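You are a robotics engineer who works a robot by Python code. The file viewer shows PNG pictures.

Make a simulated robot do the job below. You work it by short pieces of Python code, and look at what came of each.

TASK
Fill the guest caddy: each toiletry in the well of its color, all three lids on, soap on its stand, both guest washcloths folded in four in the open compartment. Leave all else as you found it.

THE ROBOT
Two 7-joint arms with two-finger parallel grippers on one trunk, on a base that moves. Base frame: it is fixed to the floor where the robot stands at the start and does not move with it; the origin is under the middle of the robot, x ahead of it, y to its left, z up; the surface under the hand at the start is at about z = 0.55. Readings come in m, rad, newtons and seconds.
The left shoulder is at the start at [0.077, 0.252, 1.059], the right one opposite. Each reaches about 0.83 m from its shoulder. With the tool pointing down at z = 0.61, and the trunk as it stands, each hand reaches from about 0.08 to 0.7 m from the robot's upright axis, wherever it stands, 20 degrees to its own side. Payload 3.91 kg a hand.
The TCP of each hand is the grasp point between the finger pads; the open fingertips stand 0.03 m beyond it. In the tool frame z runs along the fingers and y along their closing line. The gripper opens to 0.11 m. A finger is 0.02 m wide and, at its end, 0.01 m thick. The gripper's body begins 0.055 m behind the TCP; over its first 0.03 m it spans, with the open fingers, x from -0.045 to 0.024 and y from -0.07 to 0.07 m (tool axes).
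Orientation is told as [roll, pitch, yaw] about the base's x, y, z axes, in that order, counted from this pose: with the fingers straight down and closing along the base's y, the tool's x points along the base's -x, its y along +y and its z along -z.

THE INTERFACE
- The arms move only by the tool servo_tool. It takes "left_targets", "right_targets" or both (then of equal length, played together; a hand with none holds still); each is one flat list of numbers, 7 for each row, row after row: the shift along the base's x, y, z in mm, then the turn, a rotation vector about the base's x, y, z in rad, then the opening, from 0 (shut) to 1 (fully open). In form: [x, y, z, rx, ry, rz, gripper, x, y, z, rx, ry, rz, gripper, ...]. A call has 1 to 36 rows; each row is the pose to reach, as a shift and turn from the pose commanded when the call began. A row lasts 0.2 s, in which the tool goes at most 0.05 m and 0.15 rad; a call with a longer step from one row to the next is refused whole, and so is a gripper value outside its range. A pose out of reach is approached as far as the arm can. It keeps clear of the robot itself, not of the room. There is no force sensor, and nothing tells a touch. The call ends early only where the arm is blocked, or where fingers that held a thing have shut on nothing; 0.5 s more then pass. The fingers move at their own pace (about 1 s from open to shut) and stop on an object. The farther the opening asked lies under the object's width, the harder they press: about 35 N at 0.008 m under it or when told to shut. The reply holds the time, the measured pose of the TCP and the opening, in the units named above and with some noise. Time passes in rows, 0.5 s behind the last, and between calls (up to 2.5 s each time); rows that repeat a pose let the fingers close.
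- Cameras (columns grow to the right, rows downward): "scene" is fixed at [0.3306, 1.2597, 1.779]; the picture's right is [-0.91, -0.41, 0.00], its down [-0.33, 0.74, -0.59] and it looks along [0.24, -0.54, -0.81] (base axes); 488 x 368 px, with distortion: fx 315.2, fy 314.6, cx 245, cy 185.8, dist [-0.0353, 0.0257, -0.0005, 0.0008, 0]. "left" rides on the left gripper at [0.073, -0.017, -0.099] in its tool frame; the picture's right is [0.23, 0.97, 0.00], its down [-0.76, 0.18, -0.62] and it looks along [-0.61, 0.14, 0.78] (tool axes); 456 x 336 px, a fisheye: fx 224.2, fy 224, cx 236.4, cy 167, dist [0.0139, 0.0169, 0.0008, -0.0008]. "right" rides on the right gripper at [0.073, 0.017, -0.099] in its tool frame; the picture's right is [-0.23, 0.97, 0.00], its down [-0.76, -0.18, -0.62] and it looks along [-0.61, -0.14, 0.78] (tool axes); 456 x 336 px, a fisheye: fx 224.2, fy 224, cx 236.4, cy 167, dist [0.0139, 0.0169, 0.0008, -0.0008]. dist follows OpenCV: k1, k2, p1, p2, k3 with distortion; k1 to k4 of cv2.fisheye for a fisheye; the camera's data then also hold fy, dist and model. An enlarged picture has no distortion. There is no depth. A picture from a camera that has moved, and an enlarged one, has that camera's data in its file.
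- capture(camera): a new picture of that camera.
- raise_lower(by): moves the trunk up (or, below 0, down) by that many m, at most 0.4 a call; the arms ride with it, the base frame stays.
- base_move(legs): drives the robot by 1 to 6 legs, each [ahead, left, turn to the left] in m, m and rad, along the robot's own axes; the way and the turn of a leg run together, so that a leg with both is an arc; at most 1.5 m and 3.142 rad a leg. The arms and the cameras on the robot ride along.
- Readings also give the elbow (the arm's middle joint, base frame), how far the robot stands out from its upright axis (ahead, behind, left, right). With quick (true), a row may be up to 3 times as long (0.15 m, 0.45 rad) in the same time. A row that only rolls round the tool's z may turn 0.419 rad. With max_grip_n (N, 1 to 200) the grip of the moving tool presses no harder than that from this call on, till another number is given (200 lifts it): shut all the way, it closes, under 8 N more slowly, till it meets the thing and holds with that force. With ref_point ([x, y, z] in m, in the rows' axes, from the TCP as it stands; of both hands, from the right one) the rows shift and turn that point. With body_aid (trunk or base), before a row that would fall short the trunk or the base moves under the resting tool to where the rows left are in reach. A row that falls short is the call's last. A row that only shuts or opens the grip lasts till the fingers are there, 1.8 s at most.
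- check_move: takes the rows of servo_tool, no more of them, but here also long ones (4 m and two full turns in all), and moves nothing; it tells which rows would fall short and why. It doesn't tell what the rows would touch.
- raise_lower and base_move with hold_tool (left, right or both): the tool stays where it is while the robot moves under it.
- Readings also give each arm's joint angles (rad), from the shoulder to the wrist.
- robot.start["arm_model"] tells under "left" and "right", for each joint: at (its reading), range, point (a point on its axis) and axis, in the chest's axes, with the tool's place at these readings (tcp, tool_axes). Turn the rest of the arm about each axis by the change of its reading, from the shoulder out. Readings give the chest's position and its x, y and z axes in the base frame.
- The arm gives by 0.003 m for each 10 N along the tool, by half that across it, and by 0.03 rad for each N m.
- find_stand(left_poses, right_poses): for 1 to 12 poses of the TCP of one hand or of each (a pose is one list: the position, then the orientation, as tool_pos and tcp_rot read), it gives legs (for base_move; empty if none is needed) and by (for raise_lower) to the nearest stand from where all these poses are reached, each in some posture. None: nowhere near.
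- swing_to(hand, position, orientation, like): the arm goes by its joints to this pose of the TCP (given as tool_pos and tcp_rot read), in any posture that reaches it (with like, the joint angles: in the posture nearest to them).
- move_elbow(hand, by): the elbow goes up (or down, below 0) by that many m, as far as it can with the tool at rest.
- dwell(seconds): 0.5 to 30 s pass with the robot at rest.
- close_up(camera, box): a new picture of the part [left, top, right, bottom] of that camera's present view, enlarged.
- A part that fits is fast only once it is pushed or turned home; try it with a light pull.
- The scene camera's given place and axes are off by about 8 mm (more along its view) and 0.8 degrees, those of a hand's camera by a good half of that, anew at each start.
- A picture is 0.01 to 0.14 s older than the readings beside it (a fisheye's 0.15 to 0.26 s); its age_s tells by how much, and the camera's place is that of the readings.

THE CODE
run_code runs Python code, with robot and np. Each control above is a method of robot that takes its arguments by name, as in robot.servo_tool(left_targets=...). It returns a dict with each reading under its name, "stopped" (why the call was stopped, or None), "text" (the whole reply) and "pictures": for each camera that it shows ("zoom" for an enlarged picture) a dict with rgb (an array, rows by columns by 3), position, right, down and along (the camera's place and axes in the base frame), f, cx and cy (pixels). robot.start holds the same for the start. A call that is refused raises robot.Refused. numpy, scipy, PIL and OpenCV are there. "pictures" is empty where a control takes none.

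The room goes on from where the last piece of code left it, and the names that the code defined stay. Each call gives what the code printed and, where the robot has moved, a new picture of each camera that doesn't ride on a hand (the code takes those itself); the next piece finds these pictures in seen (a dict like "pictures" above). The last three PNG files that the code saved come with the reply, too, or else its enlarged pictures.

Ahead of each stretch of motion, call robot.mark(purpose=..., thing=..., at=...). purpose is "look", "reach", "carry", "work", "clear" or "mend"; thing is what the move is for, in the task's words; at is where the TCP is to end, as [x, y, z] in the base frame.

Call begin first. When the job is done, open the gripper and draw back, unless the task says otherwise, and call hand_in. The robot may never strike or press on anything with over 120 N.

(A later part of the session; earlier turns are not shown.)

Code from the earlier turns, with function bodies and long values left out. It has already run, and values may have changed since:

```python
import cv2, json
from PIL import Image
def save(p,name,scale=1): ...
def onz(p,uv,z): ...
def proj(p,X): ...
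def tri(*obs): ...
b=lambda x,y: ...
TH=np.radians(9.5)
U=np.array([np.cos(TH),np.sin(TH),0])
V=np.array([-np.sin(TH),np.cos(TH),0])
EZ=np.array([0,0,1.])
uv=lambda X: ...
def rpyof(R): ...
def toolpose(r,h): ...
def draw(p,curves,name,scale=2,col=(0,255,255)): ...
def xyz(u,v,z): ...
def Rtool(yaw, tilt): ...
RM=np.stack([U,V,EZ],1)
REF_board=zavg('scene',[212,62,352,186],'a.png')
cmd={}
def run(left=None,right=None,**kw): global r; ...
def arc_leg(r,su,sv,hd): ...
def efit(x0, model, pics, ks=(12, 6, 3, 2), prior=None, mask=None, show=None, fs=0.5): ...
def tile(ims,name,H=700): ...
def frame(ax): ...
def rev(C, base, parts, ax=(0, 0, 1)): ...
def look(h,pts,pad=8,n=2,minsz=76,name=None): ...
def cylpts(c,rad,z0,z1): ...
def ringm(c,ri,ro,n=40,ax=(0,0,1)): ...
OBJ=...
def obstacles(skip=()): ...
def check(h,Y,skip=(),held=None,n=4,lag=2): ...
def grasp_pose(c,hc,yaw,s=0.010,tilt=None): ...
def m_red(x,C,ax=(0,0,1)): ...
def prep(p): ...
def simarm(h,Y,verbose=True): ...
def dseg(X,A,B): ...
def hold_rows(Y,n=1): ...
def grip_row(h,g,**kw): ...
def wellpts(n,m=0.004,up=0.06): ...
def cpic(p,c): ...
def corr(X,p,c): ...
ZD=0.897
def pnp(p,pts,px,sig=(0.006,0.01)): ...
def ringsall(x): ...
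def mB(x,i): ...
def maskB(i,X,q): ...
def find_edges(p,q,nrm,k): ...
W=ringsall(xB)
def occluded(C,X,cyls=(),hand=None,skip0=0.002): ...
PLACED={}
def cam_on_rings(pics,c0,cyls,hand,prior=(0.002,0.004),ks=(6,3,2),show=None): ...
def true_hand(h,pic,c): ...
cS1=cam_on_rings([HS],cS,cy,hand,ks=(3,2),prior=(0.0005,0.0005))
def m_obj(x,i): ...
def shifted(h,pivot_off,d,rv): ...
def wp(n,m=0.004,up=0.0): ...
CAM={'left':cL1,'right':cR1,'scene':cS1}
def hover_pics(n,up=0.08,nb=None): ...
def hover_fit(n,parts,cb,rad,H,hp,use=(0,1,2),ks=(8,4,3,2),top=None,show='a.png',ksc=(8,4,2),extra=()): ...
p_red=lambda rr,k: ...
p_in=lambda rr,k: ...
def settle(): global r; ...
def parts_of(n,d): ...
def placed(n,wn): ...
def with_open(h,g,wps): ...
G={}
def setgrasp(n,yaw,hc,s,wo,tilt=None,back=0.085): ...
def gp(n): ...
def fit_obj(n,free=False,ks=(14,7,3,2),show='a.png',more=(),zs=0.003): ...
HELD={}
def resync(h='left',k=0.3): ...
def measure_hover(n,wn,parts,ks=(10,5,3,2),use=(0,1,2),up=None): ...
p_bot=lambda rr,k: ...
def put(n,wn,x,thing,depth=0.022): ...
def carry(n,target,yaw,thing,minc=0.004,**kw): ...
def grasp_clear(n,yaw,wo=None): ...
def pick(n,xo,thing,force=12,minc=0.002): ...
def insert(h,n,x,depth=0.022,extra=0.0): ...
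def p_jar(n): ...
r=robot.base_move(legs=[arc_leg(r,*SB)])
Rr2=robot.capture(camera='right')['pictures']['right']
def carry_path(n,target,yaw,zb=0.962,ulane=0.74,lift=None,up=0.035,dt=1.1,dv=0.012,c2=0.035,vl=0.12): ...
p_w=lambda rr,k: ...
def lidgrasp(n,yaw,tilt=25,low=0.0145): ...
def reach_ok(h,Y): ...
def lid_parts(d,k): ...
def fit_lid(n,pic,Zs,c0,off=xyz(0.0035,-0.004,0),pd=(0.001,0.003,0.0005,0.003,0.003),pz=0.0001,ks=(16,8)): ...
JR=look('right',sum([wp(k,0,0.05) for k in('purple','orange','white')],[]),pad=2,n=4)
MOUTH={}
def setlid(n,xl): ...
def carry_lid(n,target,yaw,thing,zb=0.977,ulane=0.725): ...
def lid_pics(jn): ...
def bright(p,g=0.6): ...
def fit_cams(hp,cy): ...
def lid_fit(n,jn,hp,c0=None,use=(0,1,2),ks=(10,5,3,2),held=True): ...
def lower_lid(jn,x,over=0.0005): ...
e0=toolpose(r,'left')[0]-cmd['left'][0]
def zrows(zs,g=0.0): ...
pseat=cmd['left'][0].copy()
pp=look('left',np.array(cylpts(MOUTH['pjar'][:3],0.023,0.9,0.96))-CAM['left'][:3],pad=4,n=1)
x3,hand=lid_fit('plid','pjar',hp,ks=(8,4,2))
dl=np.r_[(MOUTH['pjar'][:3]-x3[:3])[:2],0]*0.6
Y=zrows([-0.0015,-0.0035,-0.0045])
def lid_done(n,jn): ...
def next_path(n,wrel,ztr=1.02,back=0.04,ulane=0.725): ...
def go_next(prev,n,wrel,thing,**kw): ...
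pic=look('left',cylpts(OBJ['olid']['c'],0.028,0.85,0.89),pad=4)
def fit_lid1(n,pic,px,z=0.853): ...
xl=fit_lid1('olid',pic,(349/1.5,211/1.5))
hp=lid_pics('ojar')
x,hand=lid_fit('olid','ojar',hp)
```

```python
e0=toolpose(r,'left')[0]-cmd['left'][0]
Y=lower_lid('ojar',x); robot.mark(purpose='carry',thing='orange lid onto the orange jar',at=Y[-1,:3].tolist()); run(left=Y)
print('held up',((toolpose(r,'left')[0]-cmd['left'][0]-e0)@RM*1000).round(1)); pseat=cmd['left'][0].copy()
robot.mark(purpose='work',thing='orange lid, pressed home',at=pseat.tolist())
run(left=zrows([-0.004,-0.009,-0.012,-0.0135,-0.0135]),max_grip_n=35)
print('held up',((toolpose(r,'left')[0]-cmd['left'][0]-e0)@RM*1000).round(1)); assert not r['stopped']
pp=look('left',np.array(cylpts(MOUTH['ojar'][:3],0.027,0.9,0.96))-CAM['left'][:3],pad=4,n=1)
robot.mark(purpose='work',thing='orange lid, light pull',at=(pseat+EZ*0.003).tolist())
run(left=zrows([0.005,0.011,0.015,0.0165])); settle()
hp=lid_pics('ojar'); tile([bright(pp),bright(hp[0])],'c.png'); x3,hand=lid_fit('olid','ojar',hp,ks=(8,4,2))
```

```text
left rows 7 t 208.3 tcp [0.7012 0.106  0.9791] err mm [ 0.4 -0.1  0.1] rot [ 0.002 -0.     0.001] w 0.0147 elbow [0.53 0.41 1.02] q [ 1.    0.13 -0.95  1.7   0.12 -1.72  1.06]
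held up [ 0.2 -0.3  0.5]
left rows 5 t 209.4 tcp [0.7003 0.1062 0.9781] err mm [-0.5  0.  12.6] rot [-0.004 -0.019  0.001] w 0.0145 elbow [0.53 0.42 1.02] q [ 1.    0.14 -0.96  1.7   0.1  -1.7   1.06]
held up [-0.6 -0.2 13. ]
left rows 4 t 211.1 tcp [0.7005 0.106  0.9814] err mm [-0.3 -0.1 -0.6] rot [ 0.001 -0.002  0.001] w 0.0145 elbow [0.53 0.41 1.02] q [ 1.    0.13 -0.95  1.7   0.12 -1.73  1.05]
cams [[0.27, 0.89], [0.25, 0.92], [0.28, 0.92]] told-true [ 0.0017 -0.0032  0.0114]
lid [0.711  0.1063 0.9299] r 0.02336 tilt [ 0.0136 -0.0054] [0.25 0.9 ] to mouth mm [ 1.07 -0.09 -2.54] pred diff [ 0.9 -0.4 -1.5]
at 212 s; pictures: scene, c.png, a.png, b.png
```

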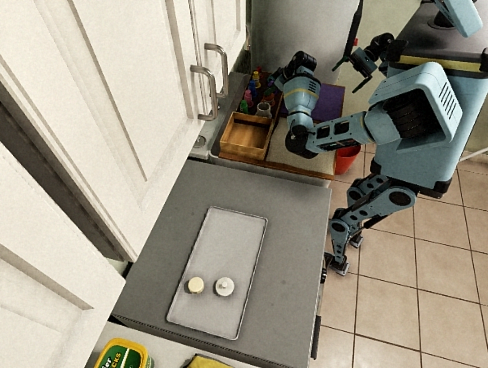

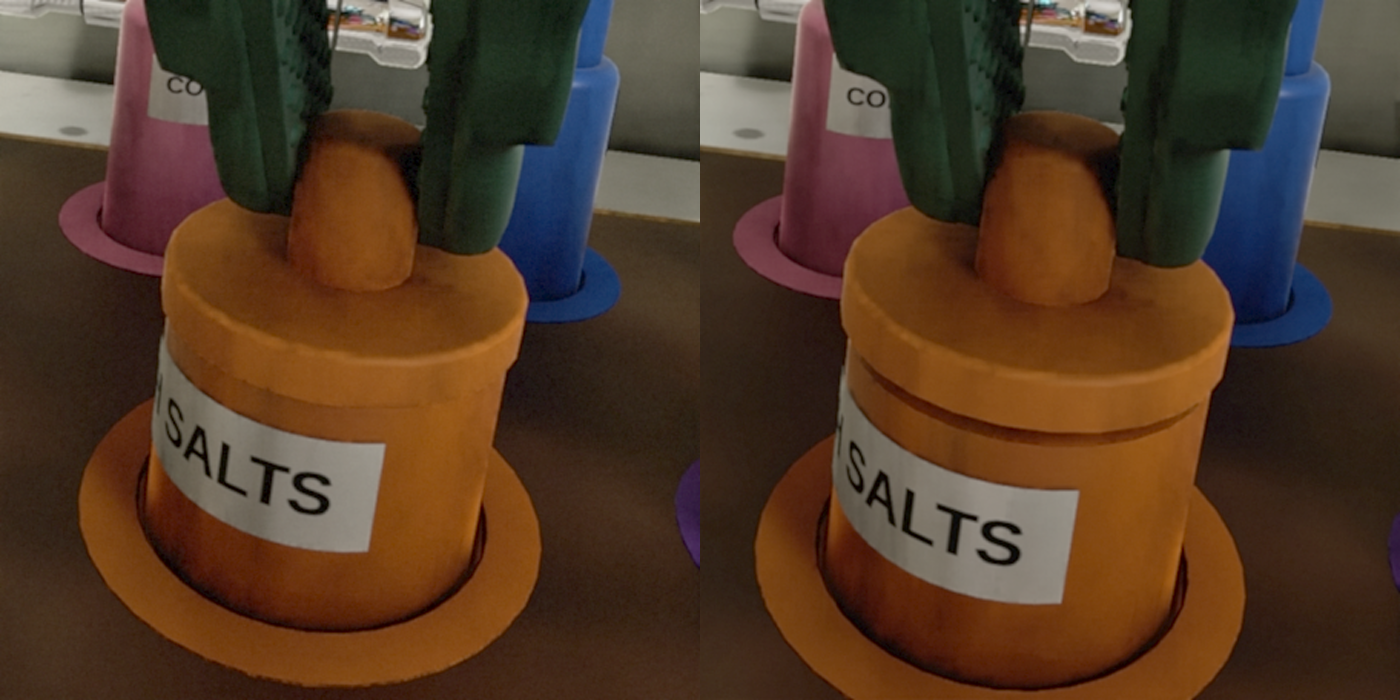

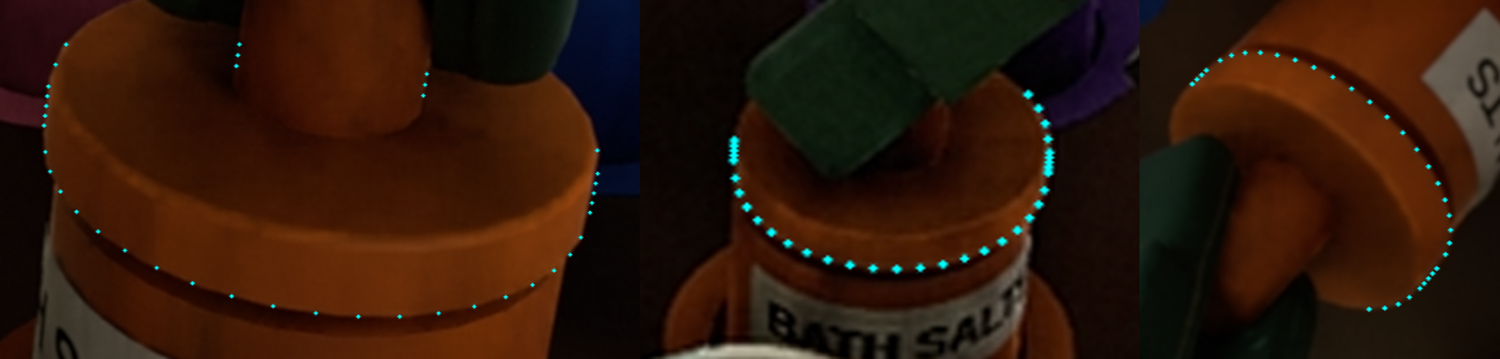

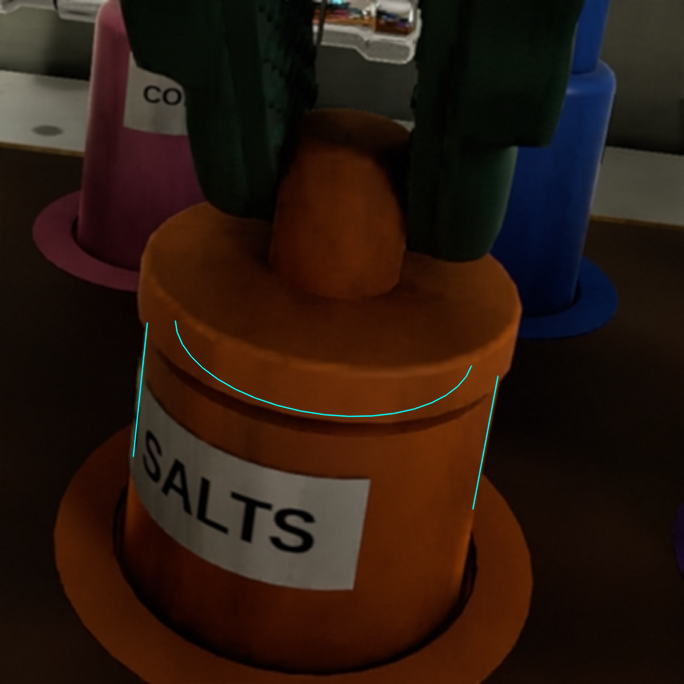

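```python
robot.mark(purpose='carry',thing='orange lid onto the orange jar',at=pseat.tolist())
dl=np.r_[(MOUTH['ojar'][:3]-x3[:3])[:2],0]*0.7; Y=zrows([-0.001,-0.003,-0.0038]); Y[:,:3]+=dl; run(left=Y)
lid_done('olid','ojar')
OBJ['wlid']['c']+=xyz(-0.001,-0.002,-0.002)
lidgrasp('wlid',40,tilt=38,low=0.016); G['wlid']['back']=0.06
go_next('orange lid','wlid',0.034,'white lid')
pic=look('left',cylpts(OBJ['wlid']['c'],0.032,0.85,0.89),pad=4); draw(pic,rev(pic['position'],OBJ['wlid']['c'],parts_of('wlid',OBJ['wlid']['d'])),'b.png',1.5)
JS=look('scene',sum([wp(k,0,0.05) for k in('teal','purple','orange','white')],[]),pad=2,minsz=60,n=3,name='c.png')
```

```text
left rows 3 t 212.4 tcp [0.7015 0.1059 0.9787] err mm [-0.  -0.2  0.5] rot [-0.    -0.003 -0.   ] w 0.0145 elbow [0.53 0.41 1.02] q [ 1.    0.13 -0.95  1.69  0.11 -1.72  1.06]
hand clearance [('olid', 0.004), ('ojar', 0.01), ('wjar', 0.029), ('plid', 0.034), ('pjar', 0.037)] 
left rows 1 t 213.6 tcp [0.7017 0.1062 0.978 ] err mm [ 0.1  0.2 -0.2] rot [-0.    -0.005  0.001] w 0.0345 elbow [0.53 0.41 1.02] q [ 1.    0.13 -0.95  1.69  0.11 -1.71  1.06]
left rows 22 t 218.5 tcp [0.633  0.8703 0.9443] err mm [-0.5 -0.1 -0.8] rot [ 0.003  0.001 -0.002] w 0.0405 elbow [0.24 0.76 1.06] q [-0.54  0.74  0.94  1.87  0.61 -1.2   0.7 ]
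at 219 s; pictures: scene, b.png, c.png
```

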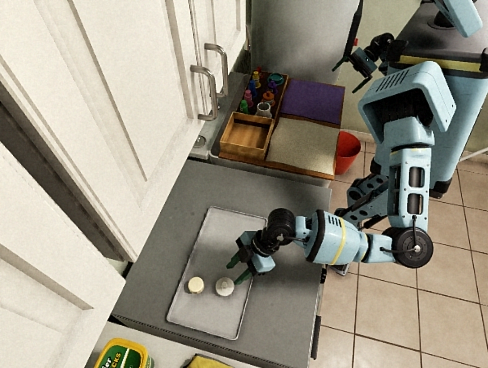

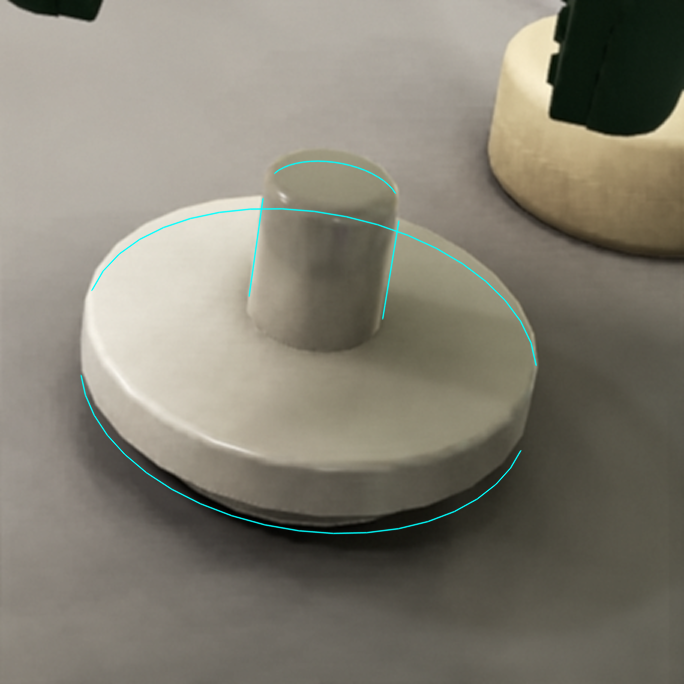

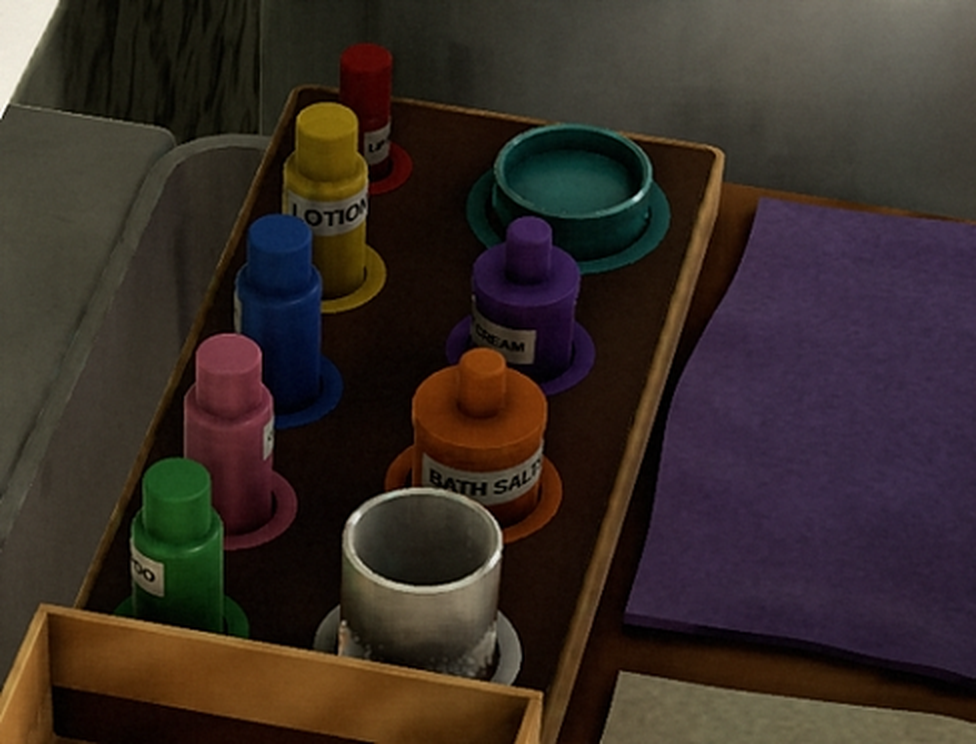

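```python
xl=fit_lid1('wlid',pic,(331/1.5,182/1.5))
assert abs(xl[2]-0.853)<0.003
SoapPic=look('left',cylpts(OBJ['soap']['c'],0.028,0.85,0.88),pad=4)
pick('wlid',xl,'white lid',force=20)
carry_lid('wlid',MOUTH['wjar'][:3]+xyz(0.001,-0.003,0.0115)+EZ*0.006,-8,'white lid to the white jar',zb=0.98)
hp=lid_pics('wjar'); x,hand=lid_fit('wlid','wjar',hp)
```

```text
wlid [0.6716 0.9021 0.8532] [0.0272 0.031  0.0075 0.007  0.013 ] [0.33 0.83]
hand clearance [('wlid', 0.003), ('tray', 0.017), ('washer', 0.018), ('soap', 0.04)] 
left rows 6 t 221.9 tcp [0.6625 0.8948 0.899 ] err mm [ 0.1 -0.2 -0. ] rot [-0.     0.     0.003] w 0.0147 elbow [0.27 0.76 1.05] q [-0.42  0.8   0.8   1.64  0.58 -1.06  0.67]
held [ 0.019  -0.0003  0.0432]
hand clearance [('tray', 0.02), ('washer', 0.021), ('wjar', 0.022), ('soap', 0.04), ('comp', 0.04)] ('held', [('tray', 0.004), ('washer', 0.005), ('wjar', 0.006), ('comp', 0.027), ('green', 0.038)])
left rows 21 t 226.6 tcp [0.7026 0.193  1.0089] err mm [ 0.3 -0.2  0.3] rot [ 0.002 -0.002  0.001] w 0.0147 elbow [0.54 0.48 1.01] q [ 0.96  0.32 -0.85  1.96  0.19 -1.86  1.06]
cams [[0.29, 0.83], [0.24, 0.92], [0.25, 0.93]] told-true [ 0.0024 -0.003   0.01  ]
lid [0.7137 0.1942 0.9582] r 0.02742 tilt [0.007  0.0024] [0.37 0.84] to mouth mm [ -0.21  -0.04 -12.61] pred diff [ 1.8 -0.3 -1.7]
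at 227 s; pictures: scene, c.png, a.png, b.png
```

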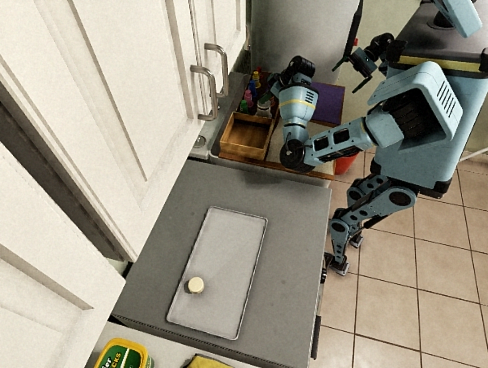

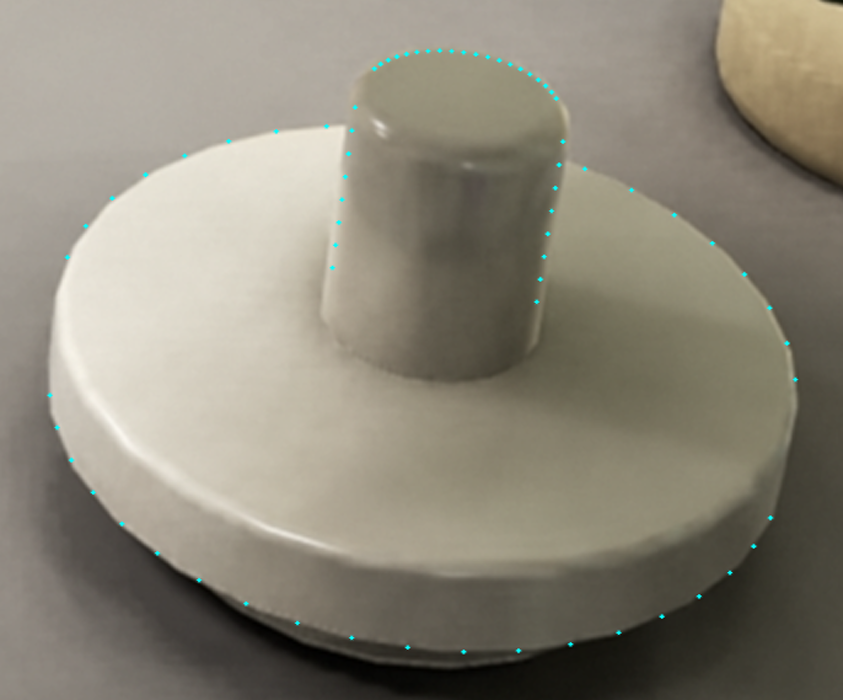

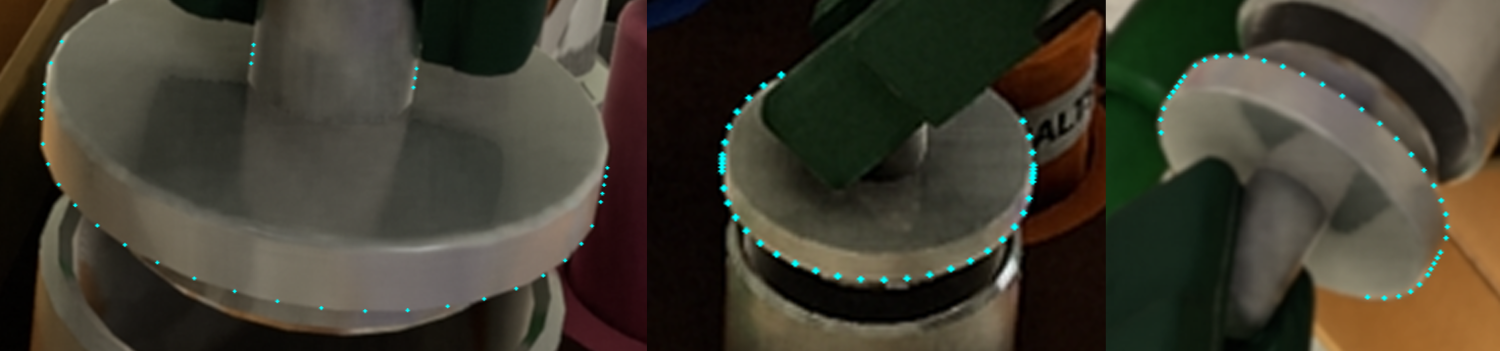

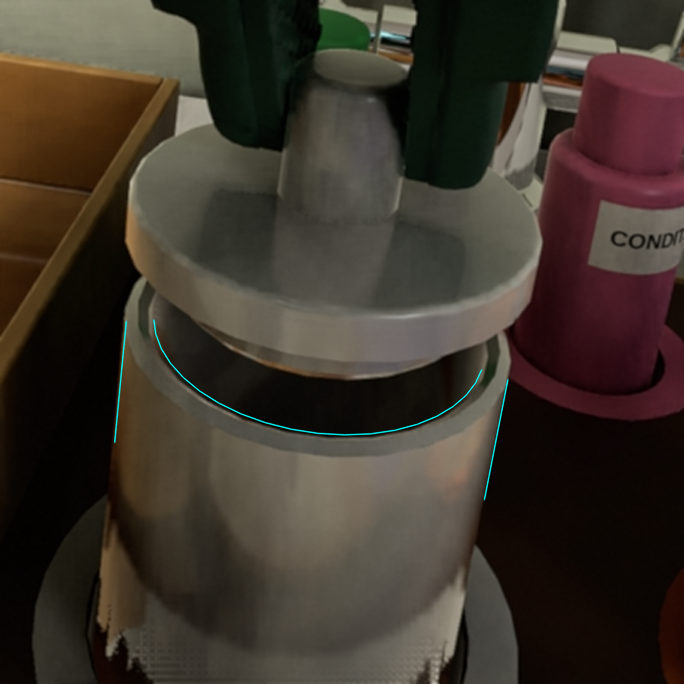

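```python
e0=toolpose(r,'left')[0]-cmd['left'][0]
Y=lower_lid('wjar',x,over=0.002); robot.mark(purpose='carry',thing='white lid onto the white jar',at=Y[-1,:3].tolist()); run(left=Y); settle()
print('held up',((toolpose(r,'left')[0]-cmd['left'][0]-e0)@RM*1000).round(1))
hp=lid_pics('wjar'); x3,hand=lid_fit('wlid','wjar',hp,ks=(5,3,2))
pj=cpic(JS,CAM['scene']); ct=np.r_[W['teal'][0][:2],ZD+0.0183]
xt=efit(np.r_[ct[:2],0.026,0.029],lambda x,i:rev(pj['position'],np.r_[x[:2],ct[2]],[('full',x[2],0),('far',x[3],0,0.9)]),[pj],ks=(2,2),prior=[0.003,0.003,0.0001,0.0001]); print(uv(np.r_[xt[:2],0]),xt[2:])
MOUTH['teal']=np.r_[xt[:2],ct[2],0.029,0.026]
draw(pj,rev(pj['position'],MOUTH['teal'][:3],[('full',0.026,0),('far',0.026,-0.008,0.5)]),'c.png',3)
im=Image.open('c.png'); q=(proj(pj,ct)*3).astype(int); im.crop((q[0]-200,q[1]-150,q[0]+200,q[1]+150)).resize((800,600)).save('c.png')
save(SoapPic,'a.png',1.5)
```

```text
left rows 7 t 228.6 tcp [0.7023 0.1928 0.9959] err mm [ 0.1 -0.3  1.9] rot [ 0.002 -0.004  0.001] w 0.0147 elbow [0.54 0.48 1.01] q [ 0.94  0.34 -0.87  1.95  0.18 -1.82  1.08]
held up [-0.3 -0.2  1.8]
cams [[0.3, 0.85], [0.25, 0.93], [0.24, 0.94]] told-true [ 0.0024 -0.0033  0.01  ]
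lid [0.7133 0.1939 0.9453] r 0.02738 tilt [-0.0058 -0.0001] [0.39 0.79] to mouth mm [0.28 0.27 0.2 ] pred diff [ 1.8 -0.7 -1.8]
[ 0.7104 -0.058   0.    ] [0.026  0.0292]
at 229 s; pictures: scene, b.png, c.png, a.png
```

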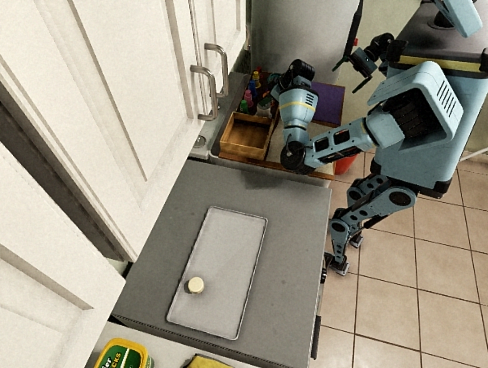

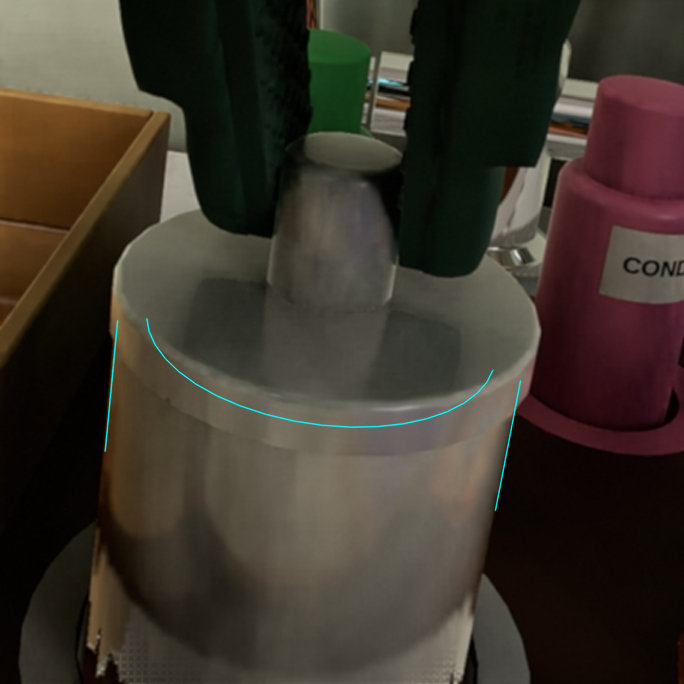

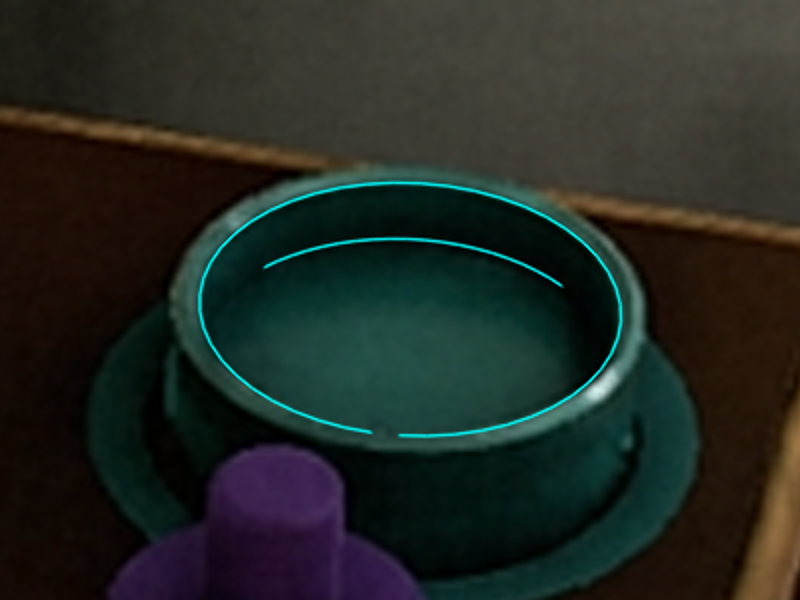

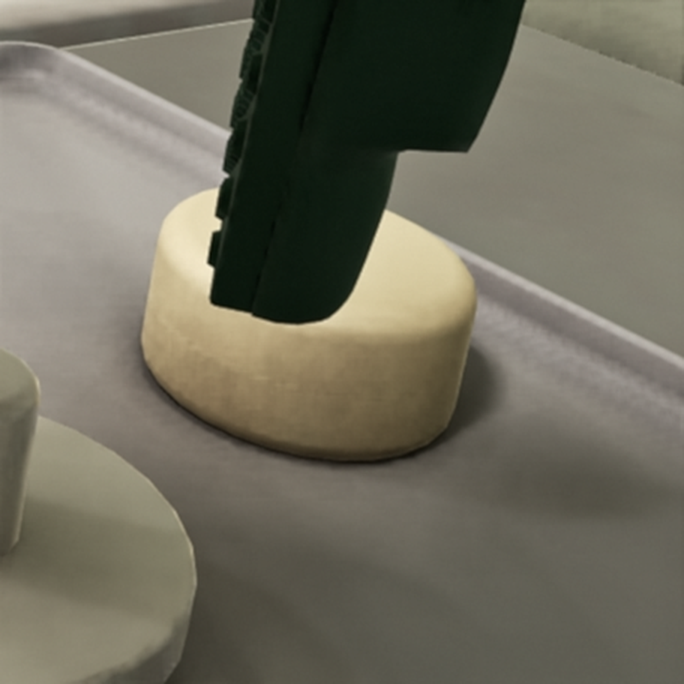

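```python
lid_done('wlid','wjar')
o=OBJ['soap']; o['d']=np.array([0.0228,0.0215]); o['r']=0.0228; o['H']=0.0215; o['c']+=xyz(-0.001,-0.002,-0.001)
lidgrasp('soap',40,tilt=38,low=0.009); G['soap']['wo']=0.068; G['soap']['back']=0.06
go_next('white lid','soap',0.034,'soap',ztr=1.03)
xo,pic=fit_obj('soap',free=False,zs=0.002); save(pic,'b.png',1.5)
```

```text
hand clearance [('wlid', 0.001), ('wjar', 0.008), ('comp', 0.028), ('olid', 0.044), ('soap', 0.045)] 
Traceback (most recent call last):
  File "code83", line 5, in <module>
    go_next('white lid','soap',0.034,'soap',ztr=1.03)
    ~~~~~~~^^^^^^^^^^^^^^^^^^^^^^^^^^^^^^^^^^^^^^^^^^
  File "code77", line 14, in go_next
    Y,pg=next_path(n,wrel,**kw); w_=check('left',Y,n=5); assert w_[0][1]>0.001 and reach_ok('left',Y)
                                                                ^^^^^^^^^^^^^^^^^^^^^^^^^^^^^^^^^^^^^
AssertionError
at 229 s; pictures: none, as the robot has not moved
```

```python
Y,pg=next_path('soap',0.034,ztr=1.03); Y[0,2]+=0.002; print(check('left',Y[1:],n=3)); assert reach_ok('left',Y)
robot.mark(purpose='clear',thing='white lid',at=Y[4,:3].tolist()); run(left=Y[:1])
robot.mark(purpose='reach',thing='soap',at=pg.tolist()); run(left=Y[1:]); settle()
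xo,pic=fit_obj('soap',free=False,zs=0.002); save(pic,'b.png',1.5)
```

```text
hand clearance [('wlid', 0.005), ('wjar', 0.011), ('comp', 0.031)] 
[('wlid', 0.005), ('wjar', 0.011), ('comp', 0.031)]
left rows 1 t 229.8 tcp [0.7022 0.1929 0.9958] err mm [ 0.  -0.3 -0.2] rot [ 0.002 -0.004  0.001] w 0.0338 elbow [0.54 0.48 1.01] q [ 0.94  0.34 -0.87  1.95  0.18 -1.82  1.08]
left rows 20 t 234.2 tcp [0.7159 0.8877 0.939 ] err mm [ 0.4 -0.2 -0.1] rot [ 0.002  0.003 -0.002] w 0.0662 elbow [0.32 0.77 1.09] q [-0.36  0.98  0.73  1.57  0.65 -1.11  0.75]
soap [0.7551 0.9199 0.8516] moved mm [ 2.1  1.2 -1.4] dims [0.0226 0.0214] [0.26 0.92]
at 235 s; pictures: scene, a.png, b.png
```

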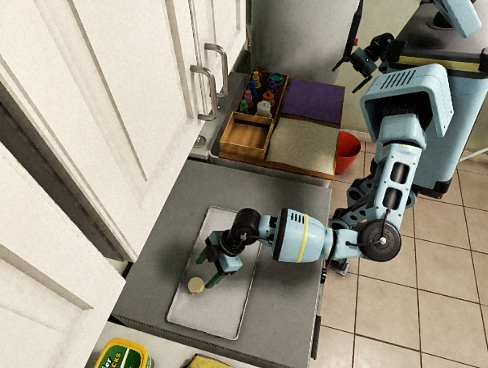

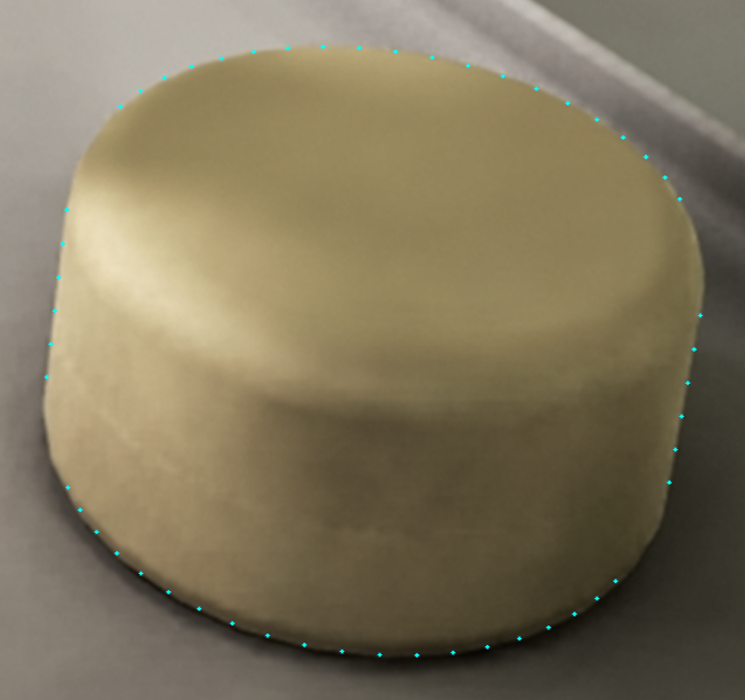

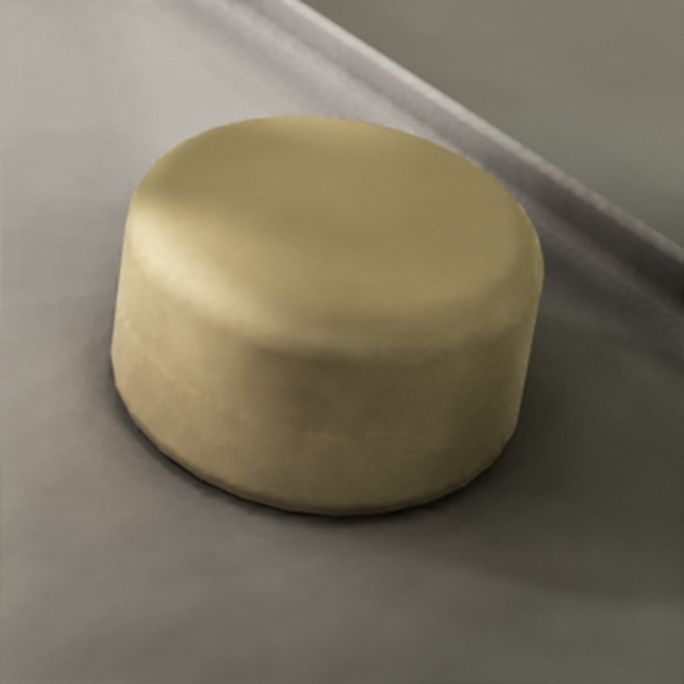

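```python
lidgrasp('soap',40,tilt=38,low=0.0078); G['soap']['wo']=0.066
pick('soap',xo,'soap',force=10)
carry_lid('soap',MOUTH['teal'][:3]+xyz(0.0,-0.002,0.0125)+EZ*0.006,-30,'soap to its stand',zb=0.998,ulane=0.715)
hp=lid_pics('teal'); tile([bright(hp[0]),bright(hp[1])],'a.png');tile([bright(hp[2]),bright(hp[3])],'b.png')
```

```text
hand clearance [('tray', 0.007), ('washer', 0.008), ('soap', 0.01), ('cab', 0.186)] 
left rows 6 t 237.9 tcp [0.7462 0.9127 0.8896] err mm [ 0.2 -0.2  0.4] rot [-0.001  0.003  0.001] w 0.0423 elbow [0.36 0.77 1.08] q [-0.16  1.04  0.48  1.28  0.67 -0.93  0.71]
held [ 0.0143 -0.0003  0.0371]
hand clearance [('tray', 0.011), ('washer', 0.012), ('teal', 0.015), ('wlid', 0.023), ('plid', 0.031)] ('held', [('tray', 0.002), ('washer', 0.003), ('teal', 0.006), ('wlid', 0.013), ('deck', 0.025)])
left rows 27 t 243.7 tcp [ 0.7001 -0.0539  0.9715] err mm [ 0.2 -0.2 -0.1] rot [-0.004 -0.002  0.005] w 0.0423 elbow [0.52 0.3  1.07] q [ 1.19 -0.2  -1.02  1.11  0.21 -1.34  0.86]
at 244 s; pictures: scene, a.png, b.png
```

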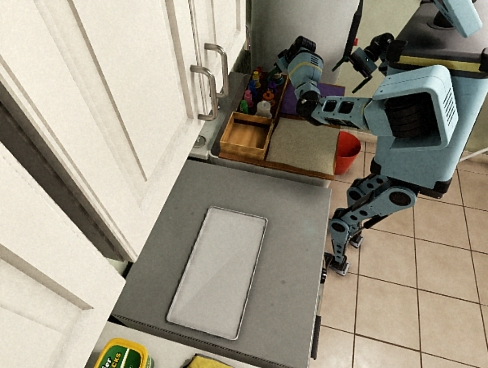

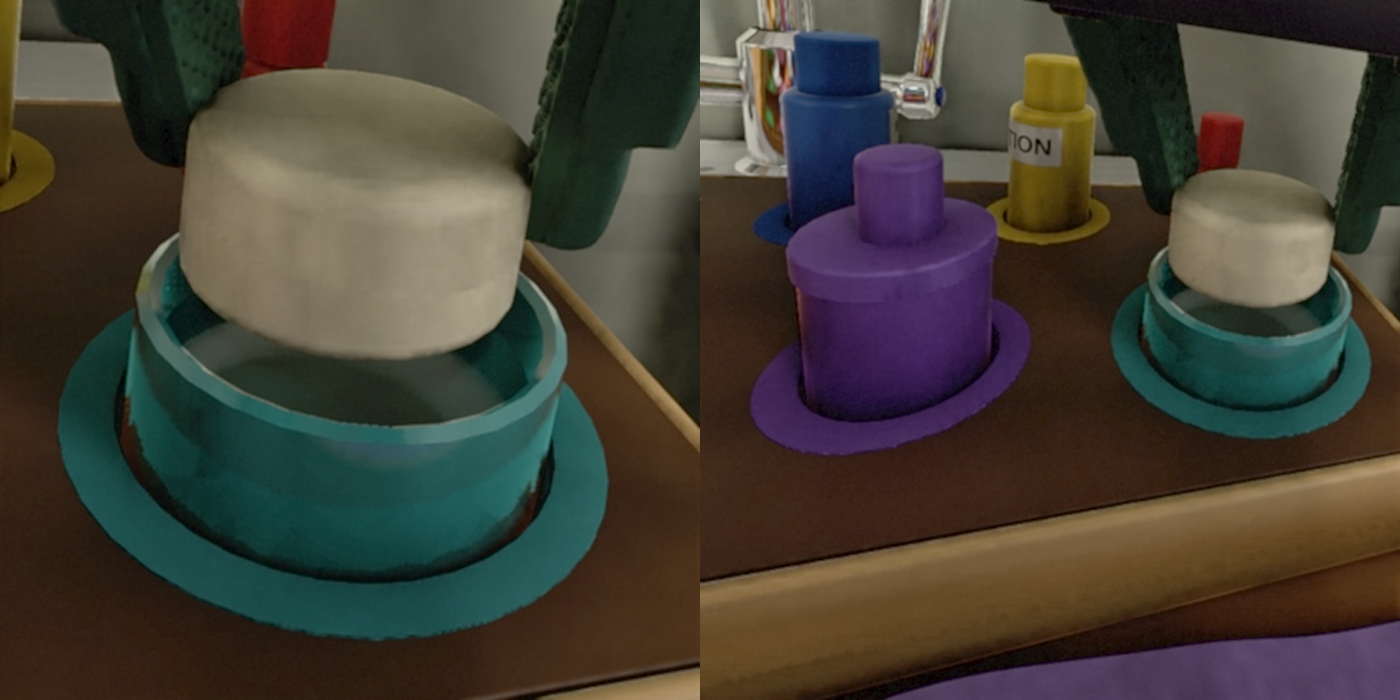

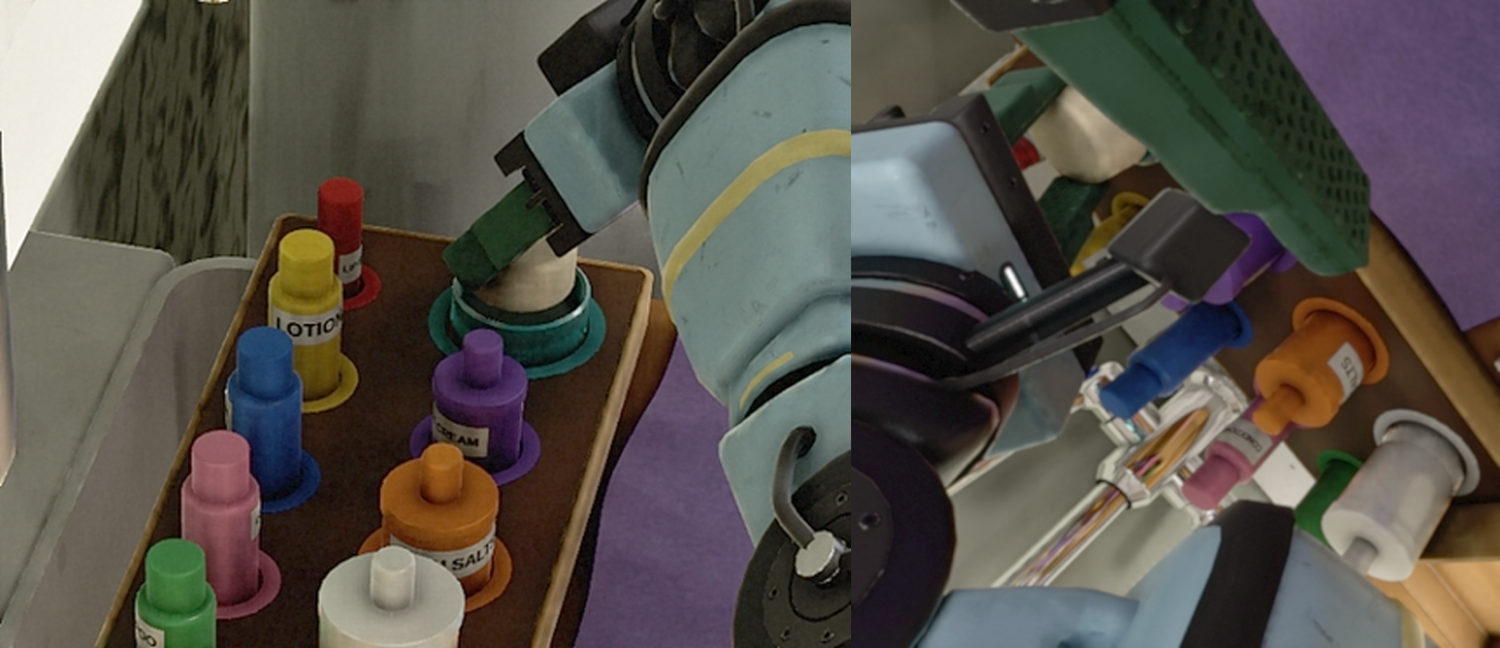

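```python
hand=true_hand('left',hp[1],CAM['left']); cb=hand[0]+hand[1]@HELD['soap']
allp,hand=fit_cams(hp,list(PLACED.values())+[(cb,0.025,0.022)]); pics=allp[:2]; cb=hand[0]+hand[1]@HELD['soap']
m=lambda x,i:rev(pics[i]['position'],x[:3],[('near',x[3]-0.001,0.0007,0.85),('side',x[3],0.003,0.009,6)]+([('far',x[3]-0.001,0.0207,0.5)] if i==0 else []),(x[4],x[5],1))
x=efit(np.r_[cb,0.0228,0,0],m,pics,ks=(10,5,3,2),prior=[0.01,0.01,0.01,0.0003,0.01,0.01],mask=lambda i,X,q:~occluded(pics[i]['position'],X,[],hand if i else None),show='a.png')
d=MOUTH['teal'][:3]-x[:3]; print(uv(x[:3]),x[3:],efit.last[2:],d@RM*1000,'finger low above soap bottom',hand[0][2]-0.0298-x[2])
assert np.linalg.norm(d[:2])<0.005
p0=cmd['left'][0]; dl=np.r_[d[:2],0]; h=-d[2]+0.008; e0=toolpose(r,'left')[0]-p0
Y=np.array([np.r_[p0+dl*f-EZ*z,0,0,0,0] for z,f in zip([0.001,0.003,h*0.5,h-0.003,h-0.001,h-0.0003],[0.7,1,1,1,1,1])])
robot.mark(purpose='carry',thing='soap onto its stand',at=Y[-1,:3].tolist()); run(left=Y); settle()
print('held up',((toolpose(r,'left')[0]-cmd['left'][0]-e0)@RM*1000).round(1))
pp=look('left',np.array(cylpts(MOUTH['teal'][:3],0.034,0.9,0.94))-CAM['left'][:3],pad=4,n=1); Image.fromarray(bright(pp)).resize((700,700)).save('b.png')
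```

```text
cams [[0.28, 0.93], [0.23, 0.88], [0.25, 0.84]] told-true [-0.0004 -0.0032  0.0129]
[ 0.7108 -0.0563  0.92  ] [ 0.0227 -0.0015  0.0188] (0.21633065993631914, 0.8493150684931506) [-0.4796 -1.6653 -4.7033] finger low above soap bottom 0.00884283971803923
left rows 6 t 245.7 tcp [ 0.6993 -0.0555  0.9596] err mm [-0.1 -0.2  0.4] rot [-0.004 -0.001  0.006] w 0.0423 elbow [0.51 0.3  1.07] q [ 1.17 -0.21 -1.02  1.09  0.2  -1.32  0.86]
held up [-0.5 -0.3  0.3]
at 246 s; pictures: scene, a.png, b.png
```

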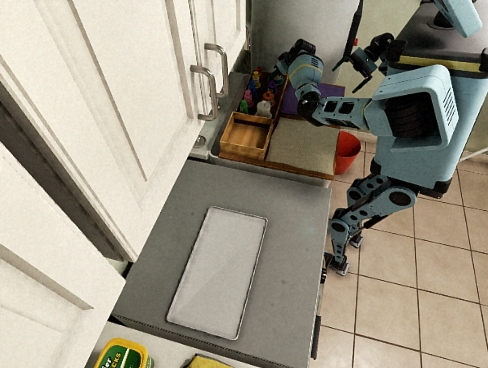

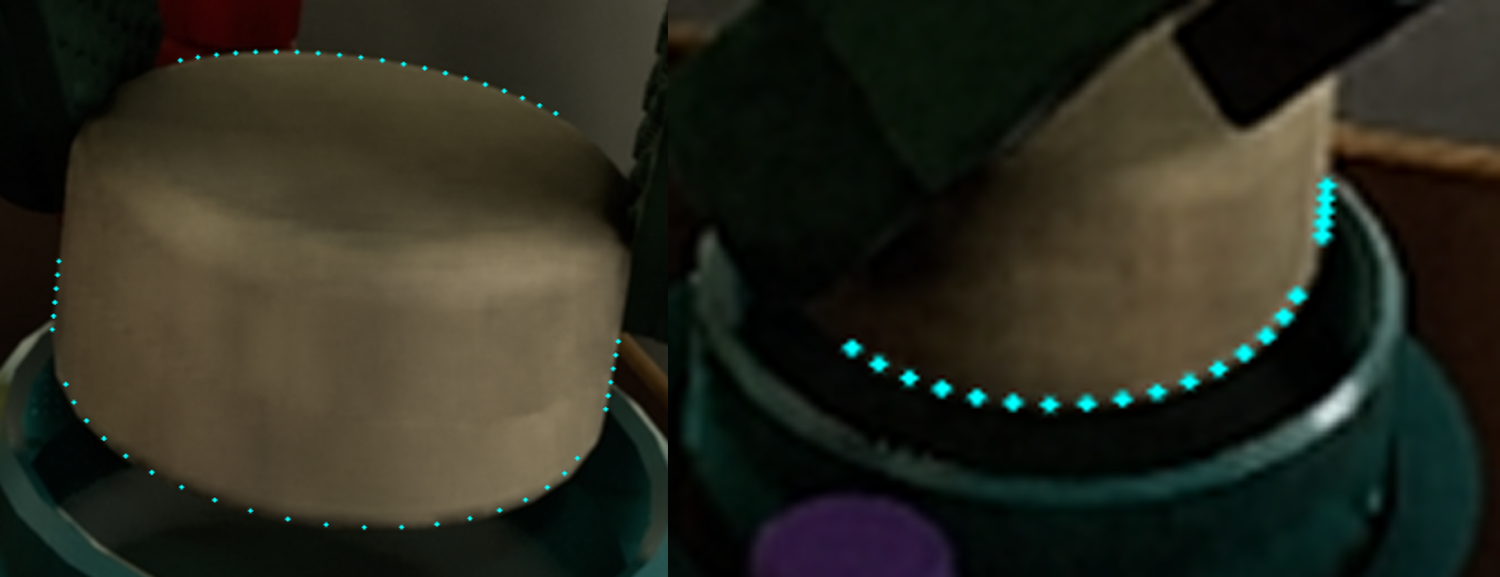

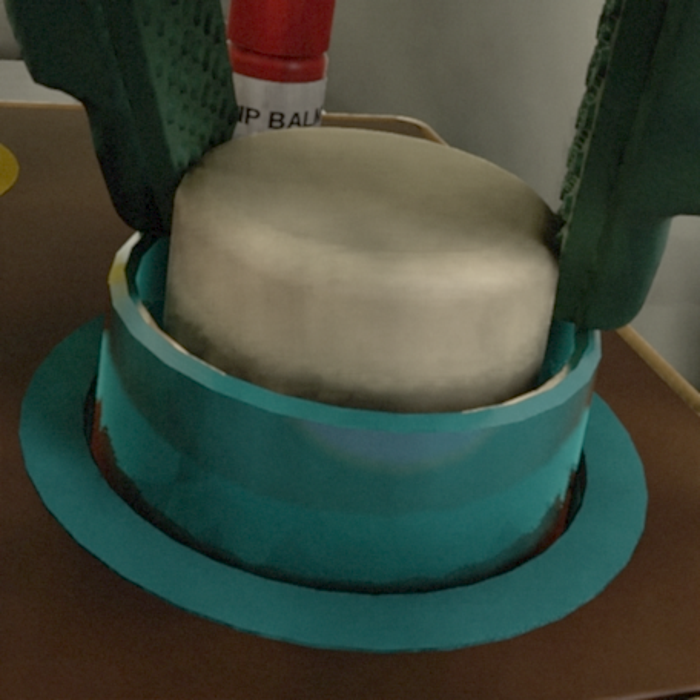

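```python
SB_=cpic(REF_board,cS1); Rb=cpic(Rr2,CAM['right']); b15=lambda x,y:(x/1.5-0.17,y/1.5-0.17)
for nm,ps,pr_ in [('cream NR',(834,402),(211,153)),('cream FR',(472,334),(427,117)),('purple NL',(831,372),(228,176)),('purple FL',(475,306),(441,129)),('cream NL',(791,677),(171,21))]:
    X,rs=tri((SB_,b(*ps)),(Rb,b15(*pr_))); print(nm,uv(X),rs)
def topview(p,z,name=None,u=(0.36,0.86),v=(-0.15,0.47),res=0.0006,marks=(),gam=0.7):
    us=np.arange(u[1],u[0],-res); vs=np.arange(v[1],v[0],-res); UU,VV=np.meshgrid(us,vs,indexing='ij')
    X=UU[...,None]*U+VV[...,None]*V+EZ*z; q=proj(p,X.reshape(-1,3)).reshape(UU.shape+(2,)).astype(np.float32)
    im=cv2.remap(bright(p,gam),q[...,0],q[...,1],cv2.INTER_CUBIC)
    for t in np.arange(np.ceil(u[0]*20)/20,u[1],0.05):
        y=int((u[1]-t)/res); cv2.line(im,(0,y),(14,y),(0,255,255),1); cv2.putText(im,'%.2f'%t,(15,y+4),0,0.4,(0,255,255),1)
    for t in np.arange(np.ceil(v[0]*20)/20,v[1],0.05):
        x_=int((v[1]-t)/res); cv2.line(im,(x_,0),(x_,14),(0,255,255),1); cv2.putText(im,'%.2f'%t,(x_-14,26),0,0.4,(0,255,255),1)
        for s in np.arange(np.ceil(u[0]*20)/20,u[1],0.05): cv2.circle(im,(x_,int((u[1]-s)/res)),1,(0,255,255),-1)
    for m_ in marks: cv2.drawMarker(im,(int((v[1]-m_[1])/res),int((u[1]-m_[0])/res)),(255,0,0),cv2.MARKER_CROSS,14,1)
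    if name: Image.fromarray(im).save(name)
    return im
topview(SB_,0.874,'a.png')
for px in [(378,526),(435,343),(191,301),(117,481)]: print('rim',uv(onz(SB_,b(*px),0.927)))
print('caddy bottom',uv(onz(SB_,b(374,586),0.870)),uv(onz(SB_,b(126,540),0.870)),'floor',uv(onz(SB_,b(199,362),0.875)))
print(tri((SB_,b(191,301)),(cpic(JR,CAM['right']),b(553,701))),uv(tri((SB_,b(191,301)),(cpic(JR,CAM['right']),b(553,701)))[0]))
```

```text
cream NR [0.3939 0.1705 0.8746] [0.0013, 0.0013]
cream FR [0.6492 0.1586 0.87  ] [0.0004, 0.0004]
purple NL [0.3993 0.1407 0.8746] [0.0002, 0.0002]
purple FL [0.6518 0.134  0.8742] [0.0008, 0.0008]
cream NL [0.4012 0.4205 0.8752] [0.0013, 0.0013]
rim [0.666  0.4075 0.927 ]
rim [0.6645 0.2372 0.927 ]
rim [0.8334 0.2366 0.927 ]
rim [0.8326 0.4103 0.927 ]
caddy bottom [0.6662 0.4067 0.87  ] [0.8313 0.4077 0.87  ] floor [0.8289 0.2388 0.875 ]
(array([0.7811, 0.3737, 0.9288]), [0.0009, 0.0009]) [0.8321 0.2397 0.9288]
at 246 s; pictures: a.png
```

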